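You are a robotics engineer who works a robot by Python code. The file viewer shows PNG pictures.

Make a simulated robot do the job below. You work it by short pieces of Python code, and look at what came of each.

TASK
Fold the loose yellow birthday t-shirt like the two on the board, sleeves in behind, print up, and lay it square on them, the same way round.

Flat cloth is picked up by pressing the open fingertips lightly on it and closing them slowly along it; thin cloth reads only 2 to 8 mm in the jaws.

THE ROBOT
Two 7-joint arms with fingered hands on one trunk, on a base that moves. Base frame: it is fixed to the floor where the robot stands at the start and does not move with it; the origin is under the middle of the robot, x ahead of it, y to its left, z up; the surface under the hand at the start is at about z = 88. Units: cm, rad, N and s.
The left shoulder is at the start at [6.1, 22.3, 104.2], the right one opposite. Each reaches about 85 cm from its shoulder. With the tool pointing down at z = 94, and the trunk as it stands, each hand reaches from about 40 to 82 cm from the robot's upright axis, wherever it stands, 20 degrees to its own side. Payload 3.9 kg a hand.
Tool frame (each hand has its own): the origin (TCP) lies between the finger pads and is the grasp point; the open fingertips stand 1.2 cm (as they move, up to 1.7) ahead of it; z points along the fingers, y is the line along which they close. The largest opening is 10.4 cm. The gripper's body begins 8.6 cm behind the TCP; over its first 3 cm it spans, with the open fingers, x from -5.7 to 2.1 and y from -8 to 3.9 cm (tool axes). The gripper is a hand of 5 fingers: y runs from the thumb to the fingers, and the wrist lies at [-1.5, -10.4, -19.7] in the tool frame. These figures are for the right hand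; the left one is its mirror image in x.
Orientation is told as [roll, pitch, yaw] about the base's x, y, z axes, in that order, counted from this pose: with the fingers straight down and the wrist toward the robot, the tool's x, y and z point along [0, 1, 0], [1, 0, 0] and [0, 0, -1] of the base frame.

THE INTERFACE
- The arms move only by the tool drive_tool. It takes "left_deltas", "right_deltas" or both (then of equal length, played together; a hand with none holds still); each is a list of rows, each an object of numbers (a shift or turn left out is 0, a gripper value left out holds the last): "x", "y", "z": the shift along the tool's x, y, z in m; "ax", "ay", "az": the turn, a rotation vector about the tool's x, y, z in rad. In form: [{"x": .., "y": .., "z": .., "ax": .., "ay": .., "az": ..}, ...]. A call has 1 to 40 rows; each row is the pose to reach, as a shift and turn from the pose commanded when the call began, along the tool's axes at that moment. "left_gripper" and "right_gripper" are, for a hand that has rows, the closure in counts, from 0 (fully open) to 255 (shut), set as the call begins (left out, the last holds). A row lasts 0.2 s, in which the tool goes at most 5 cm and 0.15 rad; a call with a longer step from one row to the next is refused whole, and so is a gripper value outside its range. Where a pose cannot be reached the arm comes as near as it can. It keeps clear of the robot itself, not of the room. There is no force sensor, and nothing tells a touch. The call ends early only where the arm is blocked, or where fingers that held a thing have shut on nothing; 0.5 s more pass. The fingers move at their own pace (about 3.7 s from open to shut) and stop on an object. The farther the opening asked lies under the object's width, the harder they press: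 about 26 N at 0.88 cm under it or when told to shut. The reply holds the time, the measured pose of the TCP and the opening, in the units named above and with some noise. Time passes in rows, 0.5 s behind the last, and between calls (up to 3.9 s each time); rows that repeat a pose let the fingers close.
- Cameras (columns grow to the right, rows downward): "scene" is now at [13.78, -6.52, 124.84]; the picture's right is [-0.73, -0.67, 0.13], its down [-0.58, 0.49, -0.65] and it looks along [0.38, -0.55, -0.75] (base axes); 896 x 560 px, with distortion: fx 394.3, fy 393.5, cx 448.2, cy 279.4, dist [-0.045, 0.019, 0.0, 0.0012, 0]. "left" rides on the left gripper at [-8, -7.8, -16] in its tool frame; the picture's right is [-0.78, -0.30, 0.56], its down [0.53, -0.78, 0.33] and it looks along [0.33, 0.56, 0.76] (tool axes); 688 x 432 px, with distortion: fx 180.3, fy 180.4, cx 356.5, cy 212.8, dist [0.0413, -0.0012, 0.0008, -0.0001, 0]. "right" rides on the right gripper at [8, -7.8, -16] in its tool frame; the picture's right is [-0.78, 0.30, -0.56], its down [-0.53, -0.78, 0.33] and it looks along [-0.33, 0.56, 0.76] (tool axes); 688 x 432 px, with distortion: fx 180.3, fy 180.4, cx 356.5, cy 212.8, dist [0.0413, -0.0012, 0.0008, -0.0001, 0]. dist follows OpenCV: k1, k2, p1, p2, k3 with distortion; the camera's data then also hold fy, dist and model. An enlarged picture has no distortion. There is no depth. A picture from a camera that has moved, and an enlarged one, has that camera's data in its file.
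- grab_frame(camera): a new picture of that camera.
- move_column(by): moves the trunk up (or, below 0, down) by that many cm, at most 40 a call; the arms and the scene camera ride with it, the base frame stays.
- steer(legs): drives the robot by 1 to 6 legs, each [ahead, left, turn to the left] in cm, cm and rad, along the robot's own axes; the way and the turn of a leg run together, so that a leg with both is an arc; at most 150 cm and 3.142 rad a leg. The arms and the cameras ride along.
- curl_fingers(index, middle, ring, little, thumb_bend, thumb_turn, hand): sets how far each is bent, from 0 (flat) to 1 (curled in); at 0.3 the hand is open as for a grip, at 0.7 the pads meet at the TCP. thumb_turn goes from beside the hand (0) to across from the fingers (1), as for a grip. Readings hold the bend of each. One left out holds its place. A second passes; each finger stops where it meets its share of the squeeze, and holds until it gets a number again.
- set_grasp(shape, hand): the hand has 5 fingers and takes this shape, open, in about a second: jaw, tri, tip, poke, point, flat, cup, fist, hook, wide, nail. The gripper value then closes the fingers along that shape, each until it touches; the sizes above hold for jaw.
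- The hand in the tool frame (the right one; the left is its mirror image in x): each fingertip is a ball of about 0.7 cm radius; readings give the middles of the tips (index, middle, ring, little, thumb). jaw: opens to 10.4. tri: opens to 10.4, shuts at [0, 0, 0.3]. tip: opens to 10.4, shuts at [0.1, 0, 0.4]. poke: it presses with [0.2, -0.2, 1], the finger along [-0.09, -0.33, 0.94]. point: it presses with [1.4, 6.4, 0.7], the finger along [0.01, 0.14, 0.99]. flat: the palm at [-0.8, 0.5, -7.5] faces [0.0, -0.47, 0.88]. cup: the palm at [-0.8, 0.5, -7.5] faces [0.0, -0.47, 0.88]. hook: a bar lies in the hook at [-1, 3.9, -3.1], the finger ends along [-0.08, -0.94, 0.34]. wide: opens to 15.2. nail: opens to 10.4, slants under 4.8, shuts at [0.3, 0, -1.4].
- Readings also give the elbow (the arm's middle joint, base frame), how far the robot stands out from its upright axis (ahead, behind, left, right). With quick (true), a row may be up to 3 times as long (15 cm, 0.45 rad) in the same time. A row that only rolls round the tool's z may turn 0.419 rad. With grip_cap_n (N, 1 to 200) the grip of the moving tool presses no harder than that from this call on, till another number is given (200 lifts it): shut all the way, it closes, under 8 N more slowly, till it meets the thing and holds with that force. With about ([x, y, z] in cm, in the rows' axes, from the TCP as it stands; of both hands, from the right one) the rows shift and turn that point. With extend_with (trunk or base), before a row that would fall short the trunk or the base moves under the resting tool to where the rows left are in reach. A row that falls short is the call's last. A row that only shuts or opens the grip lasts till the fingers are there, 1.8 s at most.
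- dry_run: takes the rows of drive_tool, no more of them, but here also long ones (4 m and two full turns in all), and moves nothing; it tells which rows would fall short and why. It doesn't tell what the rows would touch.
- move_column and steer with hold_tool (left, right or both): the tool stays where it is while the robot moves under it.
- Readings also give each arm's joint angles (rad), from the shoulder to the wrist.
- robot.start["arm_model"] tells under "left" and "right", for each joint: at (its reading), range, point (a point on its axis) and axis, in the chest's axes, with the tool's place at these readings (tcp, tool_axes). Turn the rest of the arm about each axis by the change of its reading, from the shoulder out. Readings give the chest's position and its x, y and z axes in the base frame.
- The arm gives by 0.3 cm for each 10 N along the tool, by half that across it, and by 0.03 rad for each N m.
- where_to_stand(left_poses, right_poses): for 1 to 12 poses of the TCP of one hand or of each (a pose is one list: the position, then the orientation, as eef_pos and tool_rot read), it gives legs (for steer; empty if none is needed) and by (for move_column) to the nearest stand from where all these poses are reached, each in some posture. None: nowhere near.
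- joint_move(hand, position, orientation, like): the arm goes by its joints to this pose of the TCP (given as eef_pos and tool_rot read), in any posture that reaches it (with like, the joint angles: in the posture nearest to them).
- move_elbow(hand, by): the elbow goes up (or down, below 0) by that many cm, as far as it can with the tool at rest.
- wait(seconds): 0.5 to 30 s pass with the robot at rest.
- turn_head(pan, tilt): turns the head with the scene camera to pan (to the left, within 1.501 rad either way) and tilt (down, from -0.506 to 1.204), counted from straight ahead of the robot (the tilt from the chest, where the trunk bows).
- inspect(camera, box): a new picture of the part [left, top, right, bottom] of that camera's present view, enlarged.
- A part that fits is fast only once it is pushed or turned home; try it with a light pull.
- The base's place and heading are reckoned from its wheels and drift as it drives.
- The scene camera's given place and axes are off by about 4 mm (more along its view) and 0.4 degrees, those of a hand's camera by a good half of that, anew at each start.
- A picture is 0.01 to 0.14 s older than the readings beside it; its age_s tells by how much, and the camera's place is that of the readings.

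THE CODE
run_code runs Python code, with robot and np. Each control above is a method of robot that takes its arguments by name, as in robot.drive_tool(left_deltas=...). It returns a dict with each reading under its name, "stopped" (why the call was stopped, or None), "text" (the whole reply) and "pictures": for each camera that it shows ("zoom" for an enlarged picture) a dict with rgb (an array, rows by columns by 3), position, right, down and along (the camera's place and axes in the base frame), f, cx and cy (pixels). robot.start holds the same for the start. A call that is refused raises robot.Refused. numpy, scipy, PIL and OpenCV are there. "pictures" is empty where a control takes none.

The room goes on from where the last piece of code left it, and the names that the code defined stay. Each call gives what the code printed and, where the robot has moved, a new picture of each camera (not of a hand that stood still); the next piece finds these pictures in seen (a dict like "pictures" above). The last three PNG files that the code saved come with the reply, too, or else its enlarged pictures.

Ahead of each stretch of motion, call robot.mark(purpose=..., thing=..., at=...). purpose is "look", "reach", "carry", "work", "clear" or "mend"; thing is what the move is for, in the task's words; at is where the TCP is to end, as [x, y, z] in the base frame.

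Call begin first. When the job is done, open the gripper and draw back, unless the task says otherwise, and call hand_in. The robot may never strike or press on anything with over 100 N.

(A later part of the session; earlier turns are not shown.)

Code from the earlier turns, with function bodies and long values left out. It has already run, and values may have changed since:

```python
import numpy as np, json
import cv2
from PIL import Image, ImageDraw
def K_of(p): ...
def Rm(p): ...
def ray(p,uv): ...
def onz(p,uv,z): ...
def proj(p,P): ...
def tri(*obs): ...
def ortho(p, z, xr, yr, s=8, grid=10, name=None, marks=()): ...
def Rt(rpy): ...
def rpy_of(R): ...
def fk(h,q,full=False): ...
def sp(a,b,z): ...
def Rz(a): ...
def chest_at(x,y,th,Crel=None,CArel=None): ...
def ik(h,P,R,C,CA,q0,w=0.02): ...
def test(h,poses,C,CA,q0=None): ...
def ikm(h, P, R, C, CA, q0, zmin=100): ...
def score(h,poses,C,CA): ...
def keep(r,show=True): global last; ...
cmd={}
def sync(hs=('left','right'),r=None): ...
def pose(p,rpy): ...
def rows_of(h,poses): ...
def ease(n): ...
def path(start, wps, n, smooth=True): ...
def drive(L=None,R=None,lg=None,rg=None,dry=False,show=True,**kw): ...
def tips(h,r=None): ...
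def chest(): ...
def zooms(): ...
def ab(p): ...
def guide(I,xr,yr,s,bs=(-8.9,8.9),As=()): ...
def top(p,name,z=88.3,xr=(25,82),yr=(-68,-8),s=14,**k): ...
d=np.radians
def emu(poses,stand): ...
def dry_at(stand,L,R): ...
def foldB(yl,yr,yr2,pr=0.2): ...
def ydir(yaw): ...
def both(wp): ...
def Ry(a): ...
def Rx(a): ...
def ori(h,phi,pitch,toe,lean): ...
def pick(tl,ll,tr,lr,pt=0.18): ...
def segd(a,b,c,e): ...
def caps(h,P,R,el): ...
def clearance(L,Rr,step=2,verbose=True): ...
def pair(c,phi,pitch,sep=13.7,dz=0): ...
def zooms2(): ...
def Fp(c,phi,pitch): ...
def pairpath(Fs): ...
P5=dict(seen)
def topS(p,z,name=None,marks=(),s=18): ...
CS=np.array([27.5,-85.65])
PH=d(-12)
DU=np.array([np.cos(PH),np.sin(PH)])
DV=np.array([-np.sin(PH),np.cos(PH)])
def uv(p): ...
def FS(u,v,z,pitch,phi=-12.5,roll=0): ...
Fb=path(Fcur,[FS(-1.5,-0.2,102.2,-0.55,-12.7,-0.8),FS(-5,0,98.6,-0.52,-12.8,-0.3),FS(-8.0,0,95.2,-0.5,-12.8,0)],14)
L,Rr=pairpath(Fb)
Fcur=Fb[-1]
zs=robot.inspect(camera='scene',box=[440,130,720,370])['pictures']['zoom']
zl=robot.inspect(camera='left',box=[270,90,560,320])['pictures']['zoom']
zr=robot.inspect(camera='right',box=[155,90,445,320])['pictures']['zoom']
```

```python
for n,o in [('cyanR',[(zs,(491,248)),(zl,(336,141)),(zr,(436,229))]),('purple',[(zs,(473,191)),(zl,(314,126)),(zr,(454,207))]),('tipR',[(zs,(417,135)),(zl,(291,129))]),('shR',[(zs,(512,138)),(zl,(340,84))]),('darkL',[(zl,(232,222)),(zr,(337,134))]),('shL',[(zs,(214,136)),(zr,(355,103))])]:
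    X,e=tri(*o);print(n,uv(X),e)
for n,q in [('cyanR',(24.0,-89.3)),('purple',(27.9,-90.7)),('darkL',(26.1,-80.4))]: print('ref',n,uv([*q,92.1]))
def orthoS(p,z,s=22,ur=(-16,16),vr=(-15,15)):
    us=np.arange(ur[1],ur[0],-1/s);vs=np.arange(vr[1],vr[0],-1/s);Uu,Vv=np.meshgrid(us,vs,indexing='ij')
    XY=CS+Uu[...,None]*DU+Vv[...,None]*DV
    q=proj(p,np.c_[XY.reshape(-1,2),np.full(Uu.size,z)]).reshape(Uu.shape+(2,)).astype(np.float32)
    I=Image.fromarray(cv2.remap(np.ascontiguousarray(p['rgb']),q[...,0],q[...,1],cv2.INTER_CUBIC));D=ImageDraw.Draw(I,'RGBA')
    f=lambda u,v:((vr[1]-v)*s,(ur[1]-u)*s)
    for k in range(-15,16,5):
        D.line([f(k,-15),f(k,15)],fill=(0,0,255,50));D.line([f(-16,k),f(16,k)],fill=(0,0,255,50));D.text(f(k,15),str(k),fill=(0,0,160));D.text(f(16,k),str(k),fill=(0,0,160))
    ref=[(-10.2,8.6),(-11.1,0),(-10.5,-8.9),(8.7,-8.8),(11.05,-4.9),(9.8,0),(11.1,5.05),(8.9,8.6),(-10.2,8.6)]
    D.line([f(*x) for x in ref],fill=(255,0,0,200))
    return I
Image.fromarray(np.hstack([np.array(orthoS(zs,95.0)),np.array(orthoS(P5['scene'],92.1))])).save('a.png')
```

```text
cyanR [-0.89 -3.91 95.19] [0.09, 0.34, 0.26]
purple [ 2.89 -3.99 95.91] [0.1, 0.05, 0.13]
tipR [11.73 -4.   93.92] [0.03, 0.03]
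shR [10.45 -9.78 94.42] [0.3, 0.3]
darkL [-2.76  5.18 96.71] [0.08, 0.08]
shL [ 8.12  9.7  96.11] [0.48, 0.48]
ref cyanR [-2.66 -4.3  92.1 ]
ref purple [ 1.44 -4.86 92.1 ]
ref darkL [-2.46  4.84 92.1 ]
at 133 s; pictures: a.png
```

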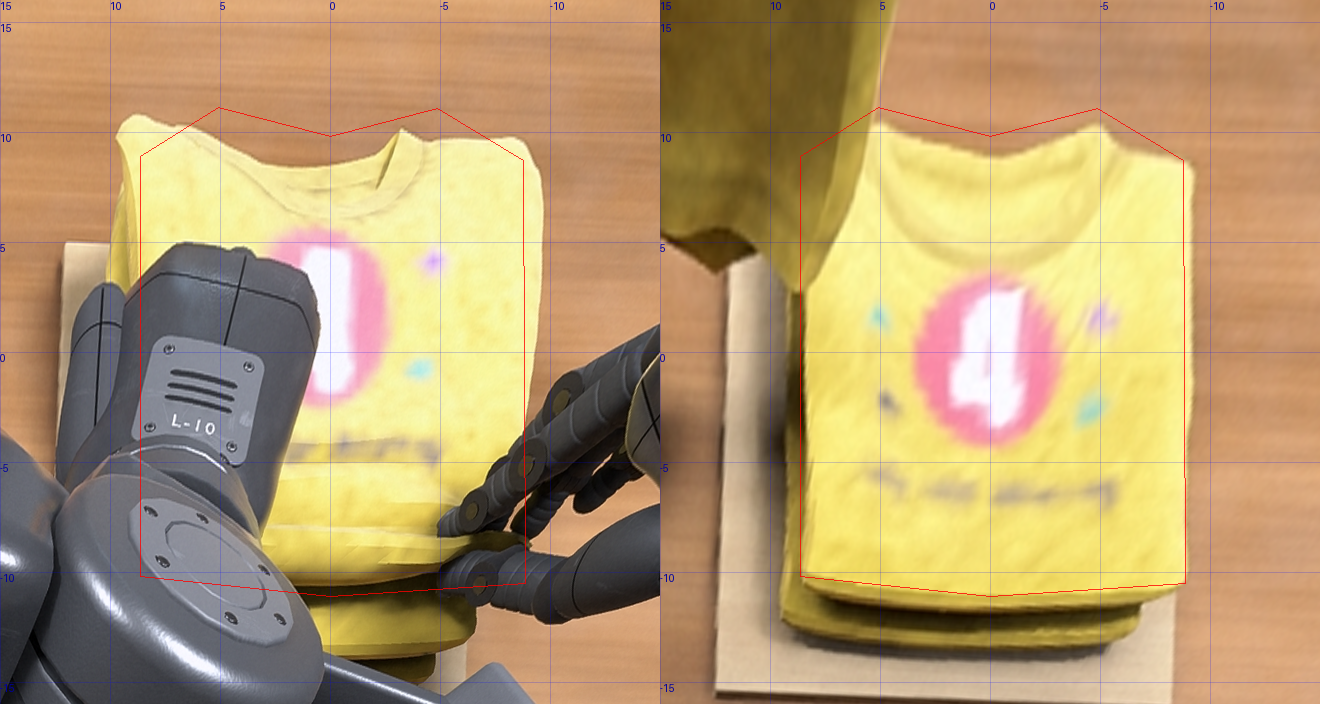

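```python
robot.mark(purpose='carry',thing='folded t-shirt',at=list(FS(-9.6,-0.2,94.7,0)[0]))
Fb=path(Fcur,[FS(-9.6,-0.2,94.7,-0.5,-12.6,0)],6)
L,Rr=pairpath(Fb);r=drive(L,Rr);Fcur=Fb[-1]
zs=robot.inspect(camera='scene',box=[440,130,720,370])['pictures']['zoom'];A=orthoS(zs,95.0)
Fc=path(Fcur,[FS(-9.9,-0.2,94.8,-0.48,-12.6)],5,False);Fc+=path(Fc[-1],[FS(-12,-0.2,95.1,-0.35,-12.6),FS(-15,-0.2,95.8,-0.18,-12.6)],9,False)
L,Rr=pairpath(Fc)
L+=path(L[-1],[(L[-1][0]+np.r_[-0.5*DU+3*DV,5],ori('left',PH,-0.05,d(12),d(5))),(L[-1][0]+np.r_[3*DU+20*DV,12],ori('left',PH,0,d(15),0))],12)
Rr+=path(Rr[-1],[(Rr[-1][0]+np.r_[-0.5*DU-2*DV,5],ori('right',PH,-0.05,d(15),d(8))),(Rr[-1][0]+np.r_[2*DU-10*DV,12],ori('right',PH,0,d(10),0))],12)
clearance(L,Rr,4)
t=drive(L,Rr,dry=True)['text']
A.save('a.png')
```

```text
t 134.2 stopped None
left [19.68, -77.29, 95.04] [-0.016, -0.466, -0.44] w 0.0 elbow [20.6, -43.2, 114.1] q [2.063, 0.072, -1.663, 2.117, 0.73, -1.656, 1.876]
right [16.78, -90.44, 94.98] [0.077, -0.513, 0.091] w 0.0 elbow [-26.5, -112.0, 104.3] q [1.854, 1.6, -1.541, 2.494, 0.904, -0.7, 0.93]
0:2.4 cam/cam; 4:2.4 cam/cam; 8:2.4 cam/cam; 12:2.4 cam/cam; 16:4.7 cam/cam; 20:13.0 cam/cam; 24:24.3 cam/cam; 25:26.2 cam/cam
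every row is in reach
left fingertips at the last pose, as now bent (base frame): [[21.6, -57.8, 107.3], [22.3, -56.8, 107.2], [22.8, -54.6, 107.7], [23.6, -53.3, 109.0], [20.4, -56.4, 107.5]]
right fingertips at the last pose, as now bent (base frame): [[11.9, -98.6, 107.3], [11.6, -100.3, 107.3], [11.2, -102.1, 107.7], [11.3, -103.6, 109.1], [10.2, -98.6, 107.4]]
at 134 s; pictures: scene, right, left, a.png
```

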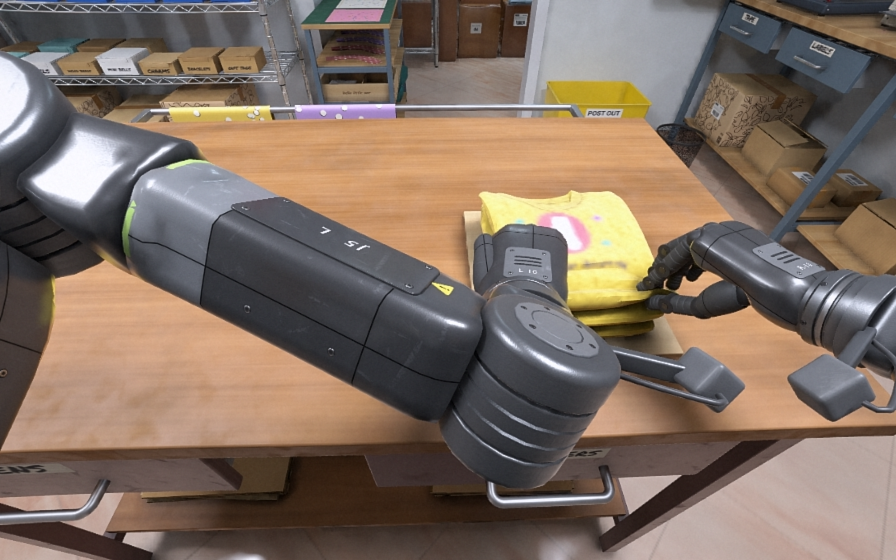

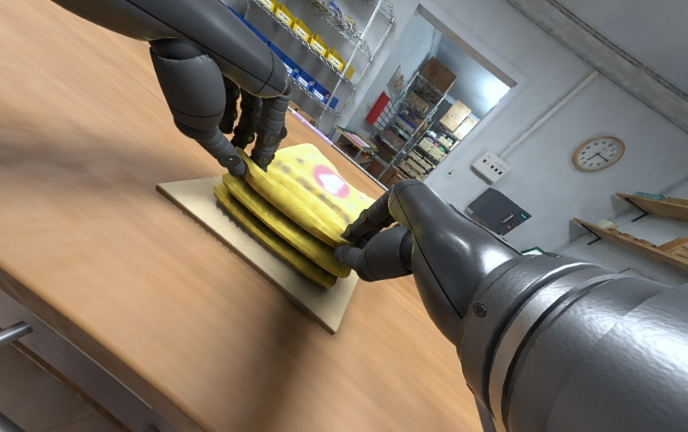

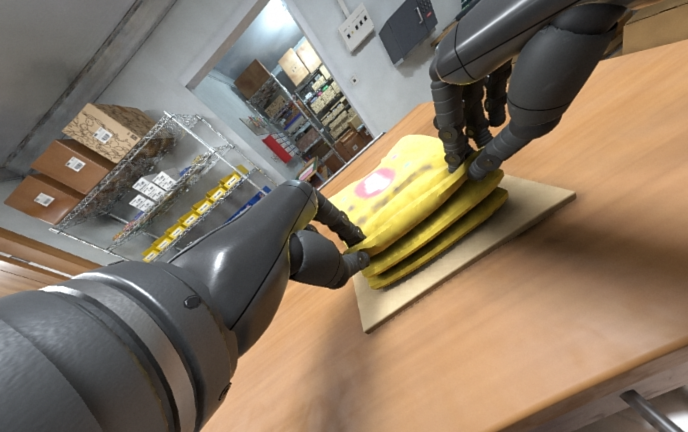

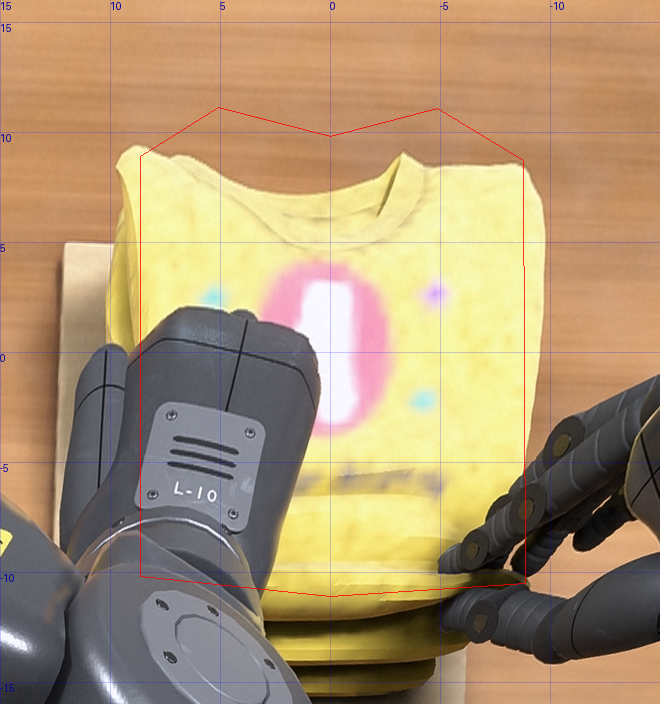

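```python
Fc=path(Fcur,[FS(-9.7,-0.2,95.2,-0.46,-12.6)],2,False);Fc+=path(Fc[-1],[FS(-10.0,-0.2,95.4,-0.42,-12.6)],4,False);Fc+=path(Fc[-1],[FS(-12,-0.2,95.5,-0.3,-12.6),FS(-15,-0.2,96.0,-0.15,-12.6)],9,False)
L,Rr=pairpath(Fc)
L+=path(L[-1],[(L[-1][0]+np.r_[-0.5*DU+3*DV,5],ori('left',PH,-0.05,d(12),d(5))),(L[-1][0]+np.r_[4*DU+20*DV,11],ori('left',PH,0,d(15),0))],12)
Rr+=path(Rr[-1],[(Rr[-1][0]+np.r_[-0.5*DU-2*DV,5],ori('right',PH,-0.05,d(15),d(8))),(Rr[-1][0]+np.r_[3*DU-10*DV,11],ori('right',PH,0,d(10),0))],12)
t=drive(L,Rr,dry=True)['text']
if t.startswith('every'):
    robot.mark(purpose='clear',thing='folded t-shirt on the stack',at=list(L[-1][0]))
    r=drive(L,Rr,lg=150,rg=150)
    zs=robot.inspect(camera='scene',box=[440,160,720,380])['pictures']['zoom'];Image.fromarray(zs['rgb']).save('a.png')
    Image.fromarray(np.hstack([np.array(orthoS(zs,94.8)),np.array(orthoS(P5['scene'],92.1))])).save('b.png')
```

```text
every row is in reach
left fingertips at the last pose, as now bent (base frame): [[22.6, -58.0, 106.5], [23.2, -57.0, 106.4], [23.8, -54.8, 106.9], [24.6, -53.5, 108.2], [21.4, -56.6, 106.7]]
right fingertips at the last pose, as now bent (base frame): [[12.9, -98.8, 106.5], [12.6, -100.5, 106.5], [12.1, -102.3, 106.9], [12.3, -103.8, 108.3], [11.2, -98.9, 106.6]]
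t 140.8 stopped None
left [22.44, -57.29, 106.98] [0.0, -0.002, -0.475] w 4.4 elbow [17.9, -23.2, 115.5] q [2.164, 0.682, -1.223, 2.066, 1.548, -1.689, 1.157]
right [12.25, -99.5, 106.99] [0.0, -0.002, -0.035] w 4.22 elbow [-19.7, -112.3, 108.9] q [2.234, 1.353, -1.304, 1.998, 1.681, -1.621, 0.494]
at 141 s; pictures: scene, right, left, a.png, b.png
```

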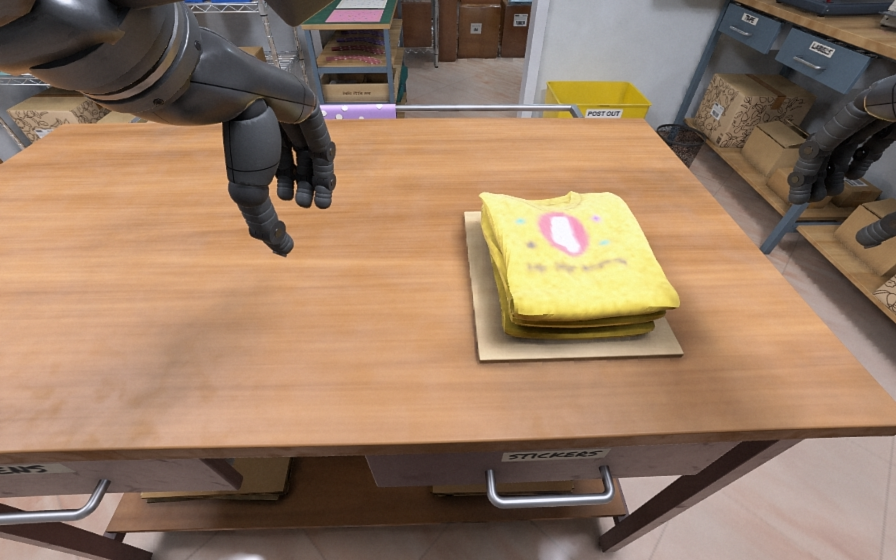

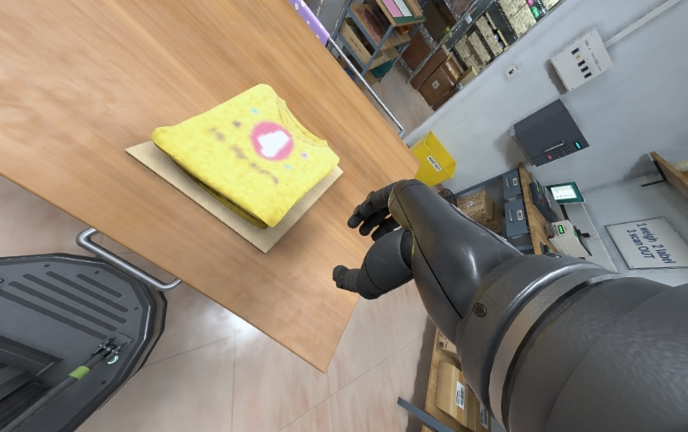

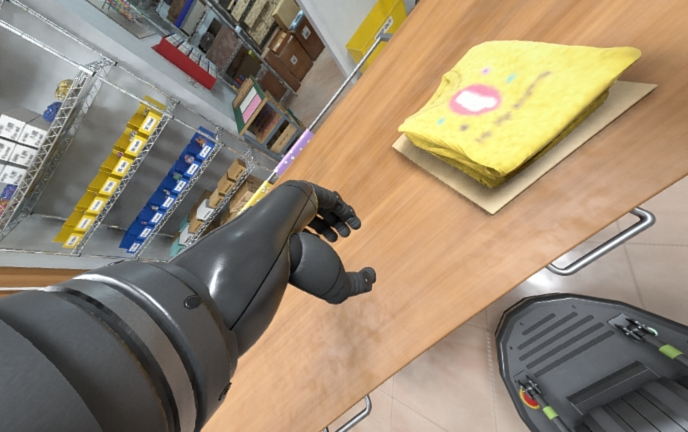

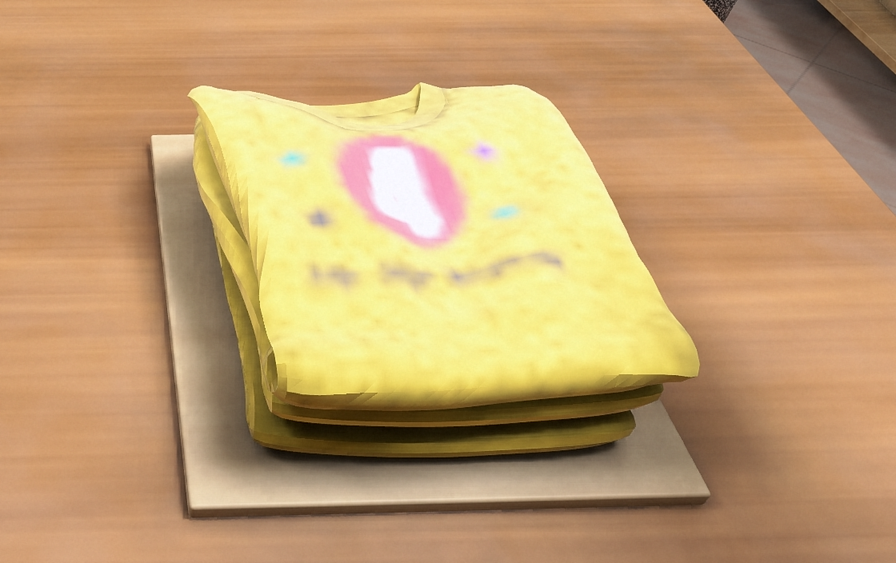

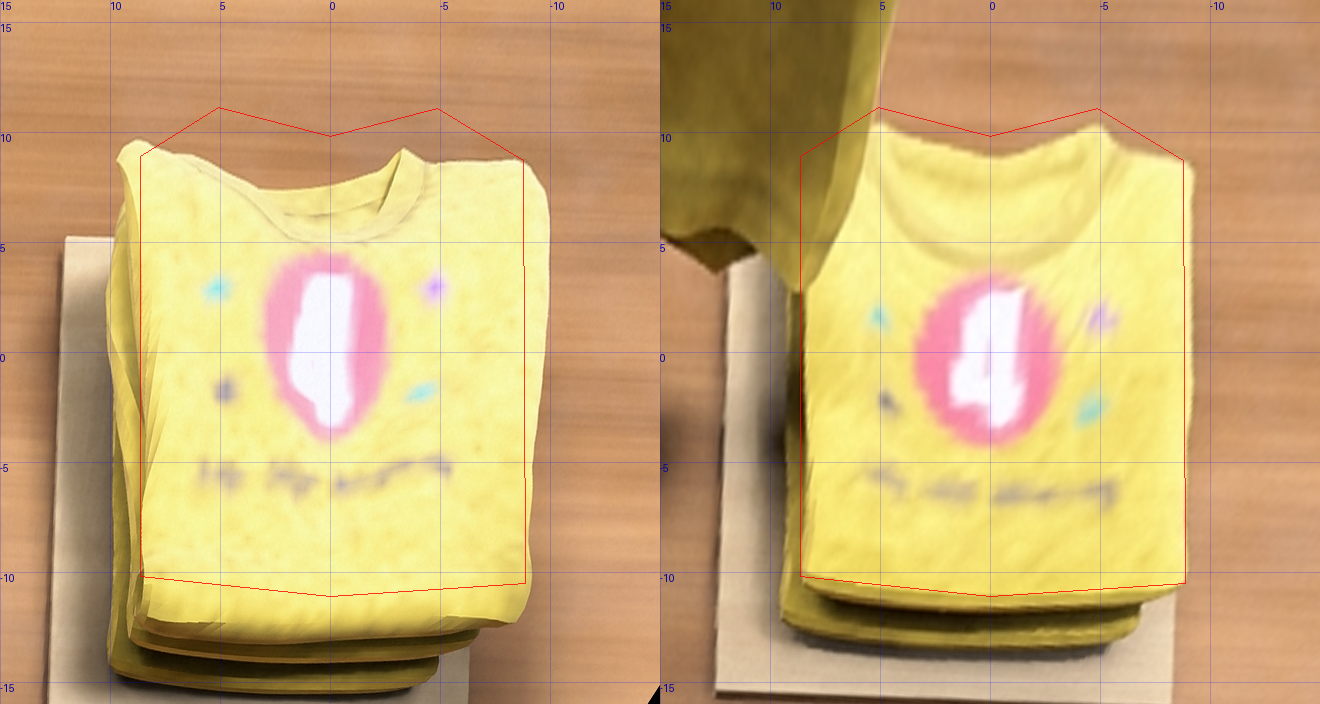

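```python
zl=robot.inspect(camera='left',box=[380,20,670,225])['pictures']['zoom']
zr=robot.inspect(camera='right',box=[115,70,355,260])['pictures']['zoom']
zl2=robot.inspect(camera='left',box=[385,85,525,200])['pictures']['zoom']
Image.fromarray(np.hstack([zl['rgb'],zr['rgb']])).save('a.png')
Image.fromarray(zl2['rgb']).save('b.png')
Image.fromarray(np.hstack([np.array(orthoS(zl,94.8)),np.array(orthoS(zr,94.8))])).save('c.png')
print(uv(zl['position']),uv(zr['position']),uv(zs['position']))
```

```text
[-20.54  20.98 122.77] [-21.19 -10.08 122.98] [-36.35  17.28 125.27]
at 141 s; pictures: a.png, b.png, c.png
```

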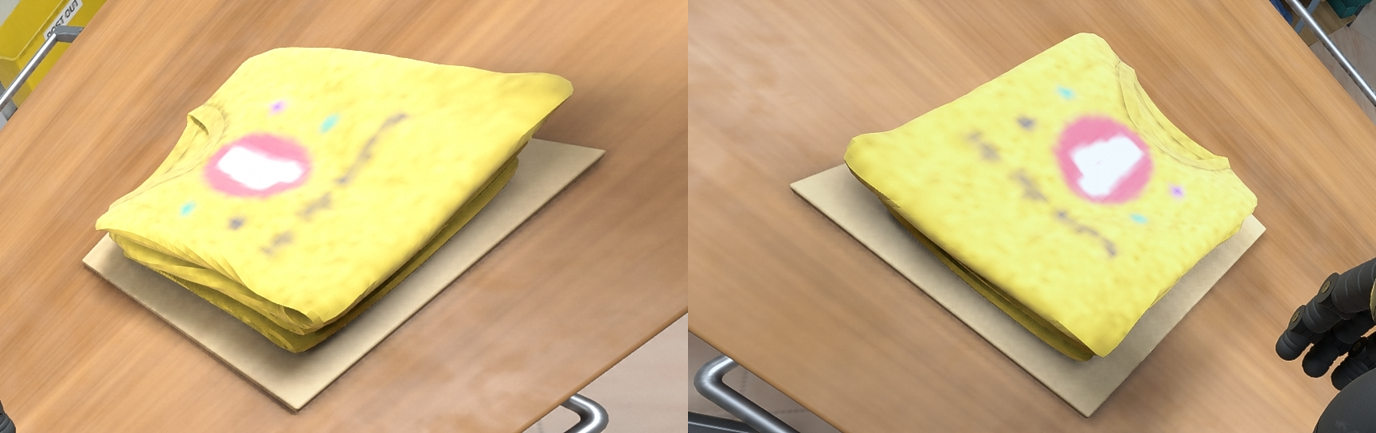

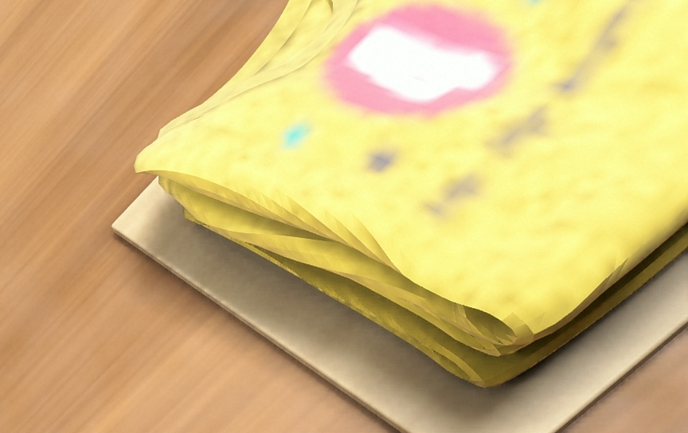

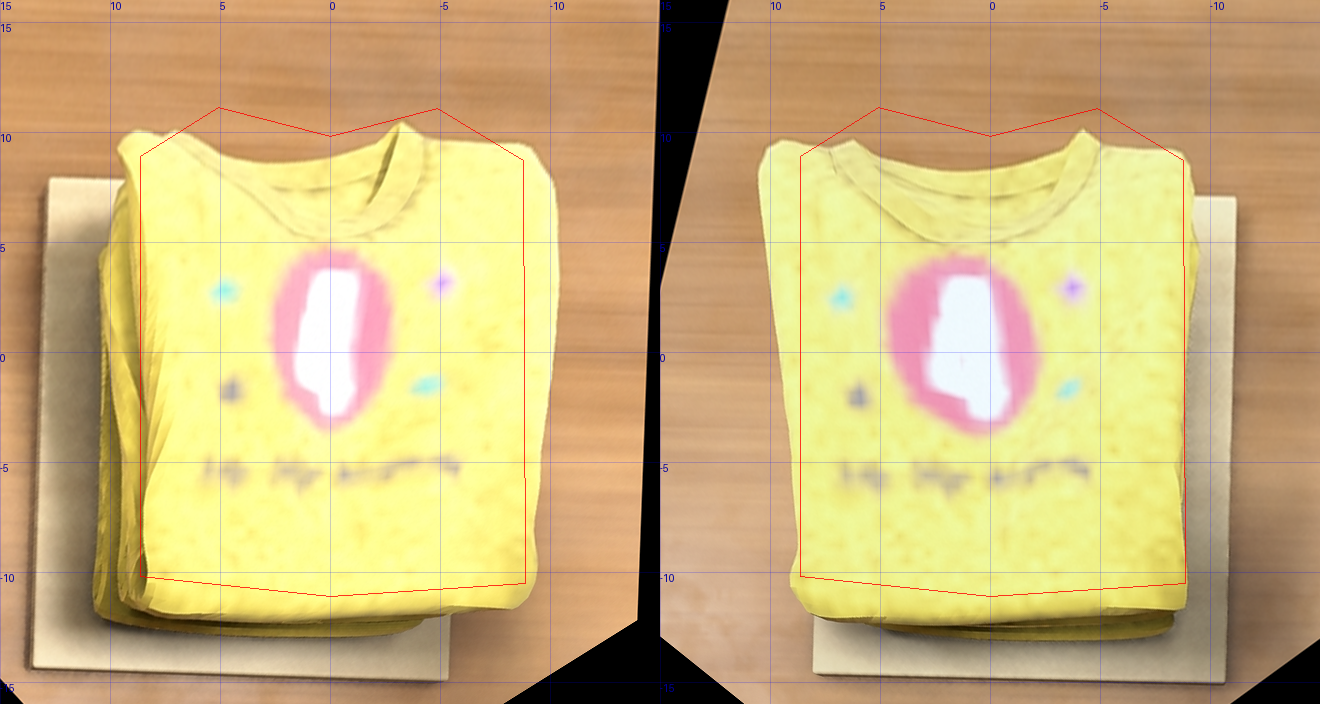

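```python
from scipy.ndimage import gaussian_filter,uniform_filter
def samp(p,z,s=10):
    us=np.arange(12,-13,-1/s);vs=np.arange(11,-11,-1/s);Uu,Vv=np.meshgrid(us,vs,indexing='ij')
    XY=CS+Uu[...,None]*DU+Vv[...,None]*DV
    q=proj(p,np.c_[XY.reshape(-1,2),np.full(Uu.size,z)]).reshape(Uu.shape+(2,)).astype(np.float32)
    im=cv2.remap(np.ascontiguousarray(p['rgb']),q[...,0],q[...,1],cv2.INTER_CUBIC).astype(float).mean(2)
    return gaussian_filter(im,1.5)-gaussian_filter(im,8)
from scipy.ndimage import shift as nshift
Zs_=np.arange(92.5,98,0.1);best=[]
for z in Zs_:
    a=samp(zl,z);b0=samp(zr,z);cs=[]
    for du in(-4,-3,-2,-1,0):
        b=np.roll(b0,du,0)
        cs.append(uniform_filter(a*b,30)/np.sqrt(uniform_filter(a*a,30)*uniform_filter(b*b,30)+1e-9))
    best.append(np.max(cs,0))
best=np.array(best);H=Zs_[best.argmax(0)];Q=best.max(0)
print('u\\v',list(range(7,-8,-2)))
for u in range(7,-11,-2):
    print(u,' '.join('%.1f%s'%(H[int((12-u)*10),int((11-v)*10)],' ' if Q[int((12-u)*10),int((11-v)*10)]>0.6 else '?') for v in range(7,-8,-2)))
print('board corner',uv(tri((zl,(296,409)),(zr,(102,187)))[0]),uv(tri((zl,(605,151)),(zr,(400,416)))[0]))
print('board before',uv(onz(P5['scene'],(480,358),88.6)),uv(onz(P5['scene'],(683,353),88.6)),'now',uv(onz(seen['scene'],(480,358),88.6)),uv(onz(seen['scene'],(683,353),88.6)))
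z=robot.inspect(camera='scene',box=[460,180,570,340])
```

```text
u\v [7, 5, 3, 1, -1, -3, -5, -7]
7 95.5  95.4  95.4  94.9  93.8  93.4? 95.7  95.4 
5 96.4  96.6  96.5? 95.4  95.3? 95.2  97.3  96.2 
3 96.5  96.5  96.0  95.9  95.9  95.9  96.0  96.4 
1 96.4  96.5  95.9  95.9  95.6  95.5  95.9  96.4 
-1 96.2  96.3  95.9  95.8  95.1  95.1  95.9  96.2 
-3 96.1  96.1  95.9  95.2  95.0  95.0  96.1  96.0 
-5 95.8  95.7  95.6  95.3  95.2  95.9  96.1  95.8 
-7 95.3  95.6  95.4  95.2  95.3  95.8  95.9  95.5 
-9 95.2  95.4  95.3  92.8  92.5  92.5  95.4  95.4 
board corner [-13.02  11.9   88.6 ] [-13.7  -10.75  89.  ]
board before [-12.92  11.92  88.6 ] [-13.85 -10.81  88.6 ] now [-12.98  11.86  88.6 ] [-13.93 -10.87  88.6 ]
at 141 s; pictures: 210_zoom.png
```

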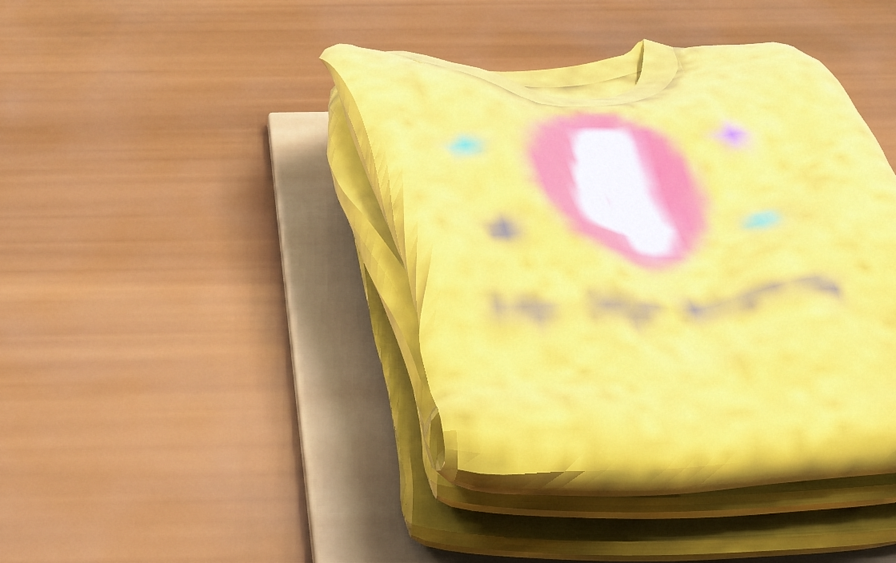

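```python
zz=z['pictures']['zoom']
X,e=tri((zl2,(158,178)),(zz,(330,90)));print('hem corner',uv(X),e)
X,e=tri((zl2,(136,170)),(zz,(320,58)));print('shoulder corner',uv(X),e)
robot.mark(purpose='clear',thing='folded t-shirt on the stack',at=list(cmd['left'][0]+np.r_[3*DV,4]))
L=path(cmd['left'],[(cmd['left'][0]+np.r_[3*DV,4],cmd['left'][1])],9);Rr=path(cmd['right'],[(cmd['right'][0]+np.r_[-2*DU-3*DV,4],cmd['right'][1])],9)
r=drive(L,Rr,lg=0,rg=0)
zs2=robot.inspect(camera='scene',box=[440,160,720,380])['pictures']['zoom']
print('change',np.abs(zs2['rgb'].astype(float)-zs['rgb']).mean())
```

```text
hem corner [ 9.12  8.97 93.13] [0.21, 0.21]
shoulder corner [10.19  9.35 93.87] [0.12, 0.12]
t 143.0 stopped None
left [23.1, -54.33, 110.96] [0.0, -0.002, -0.475] w 10.3 elbow [16.7, -21.5, 116.3] q [2.213, 0.735, -1.166, 1.986, 1.62, -1.747, 1.042]
right [9.69, -101.99, 110.94] [0.0, -0.002, -0.035] w 9.48 elbow [-20.2, -112.3, 109.3] q [2.297, 1.356, -1.236, 1.895, 1.731, -1.747, 0.407]
change 3.4331956250528632
at 144 s; pictures: scene, right, left, 212_zoom.png
```

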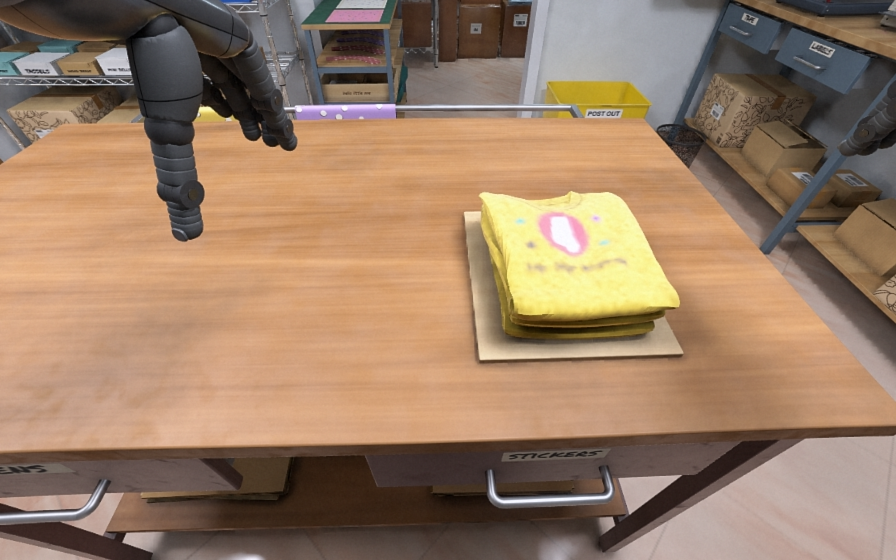

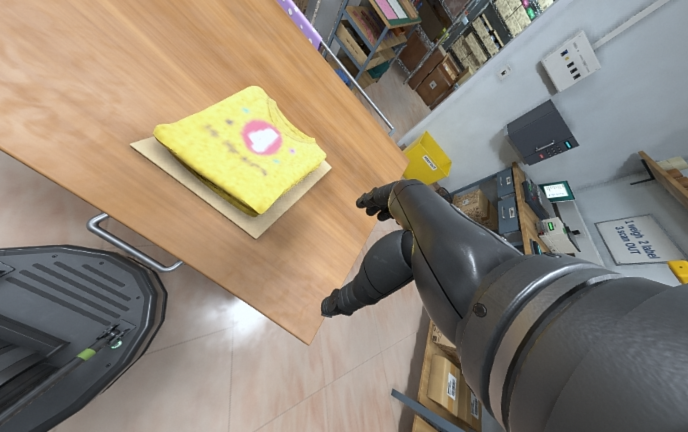

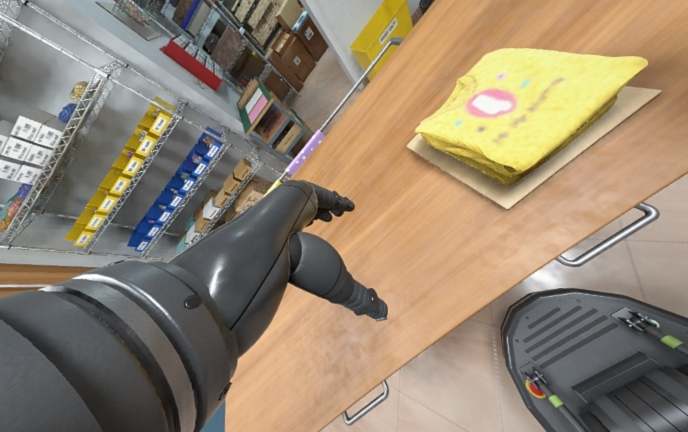

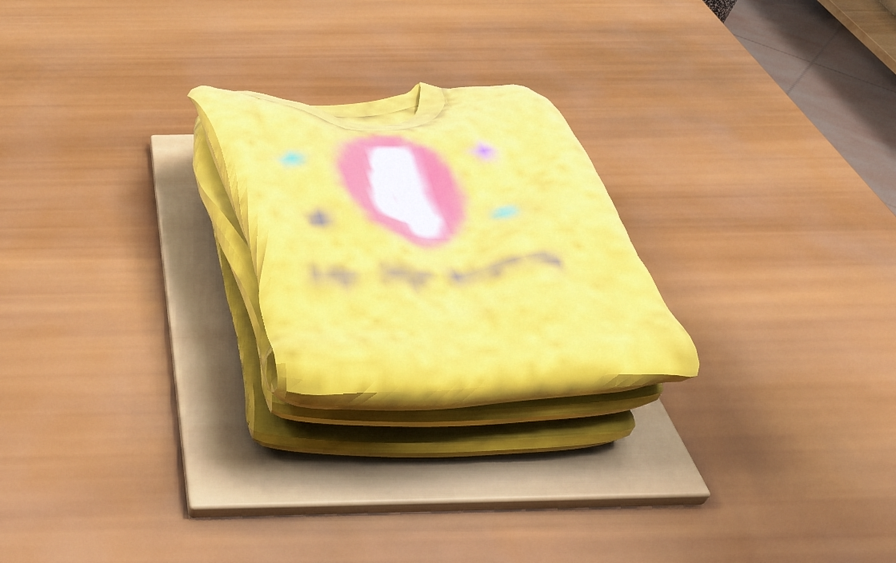

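Request:
hand_in()

```text
Handed in.
```

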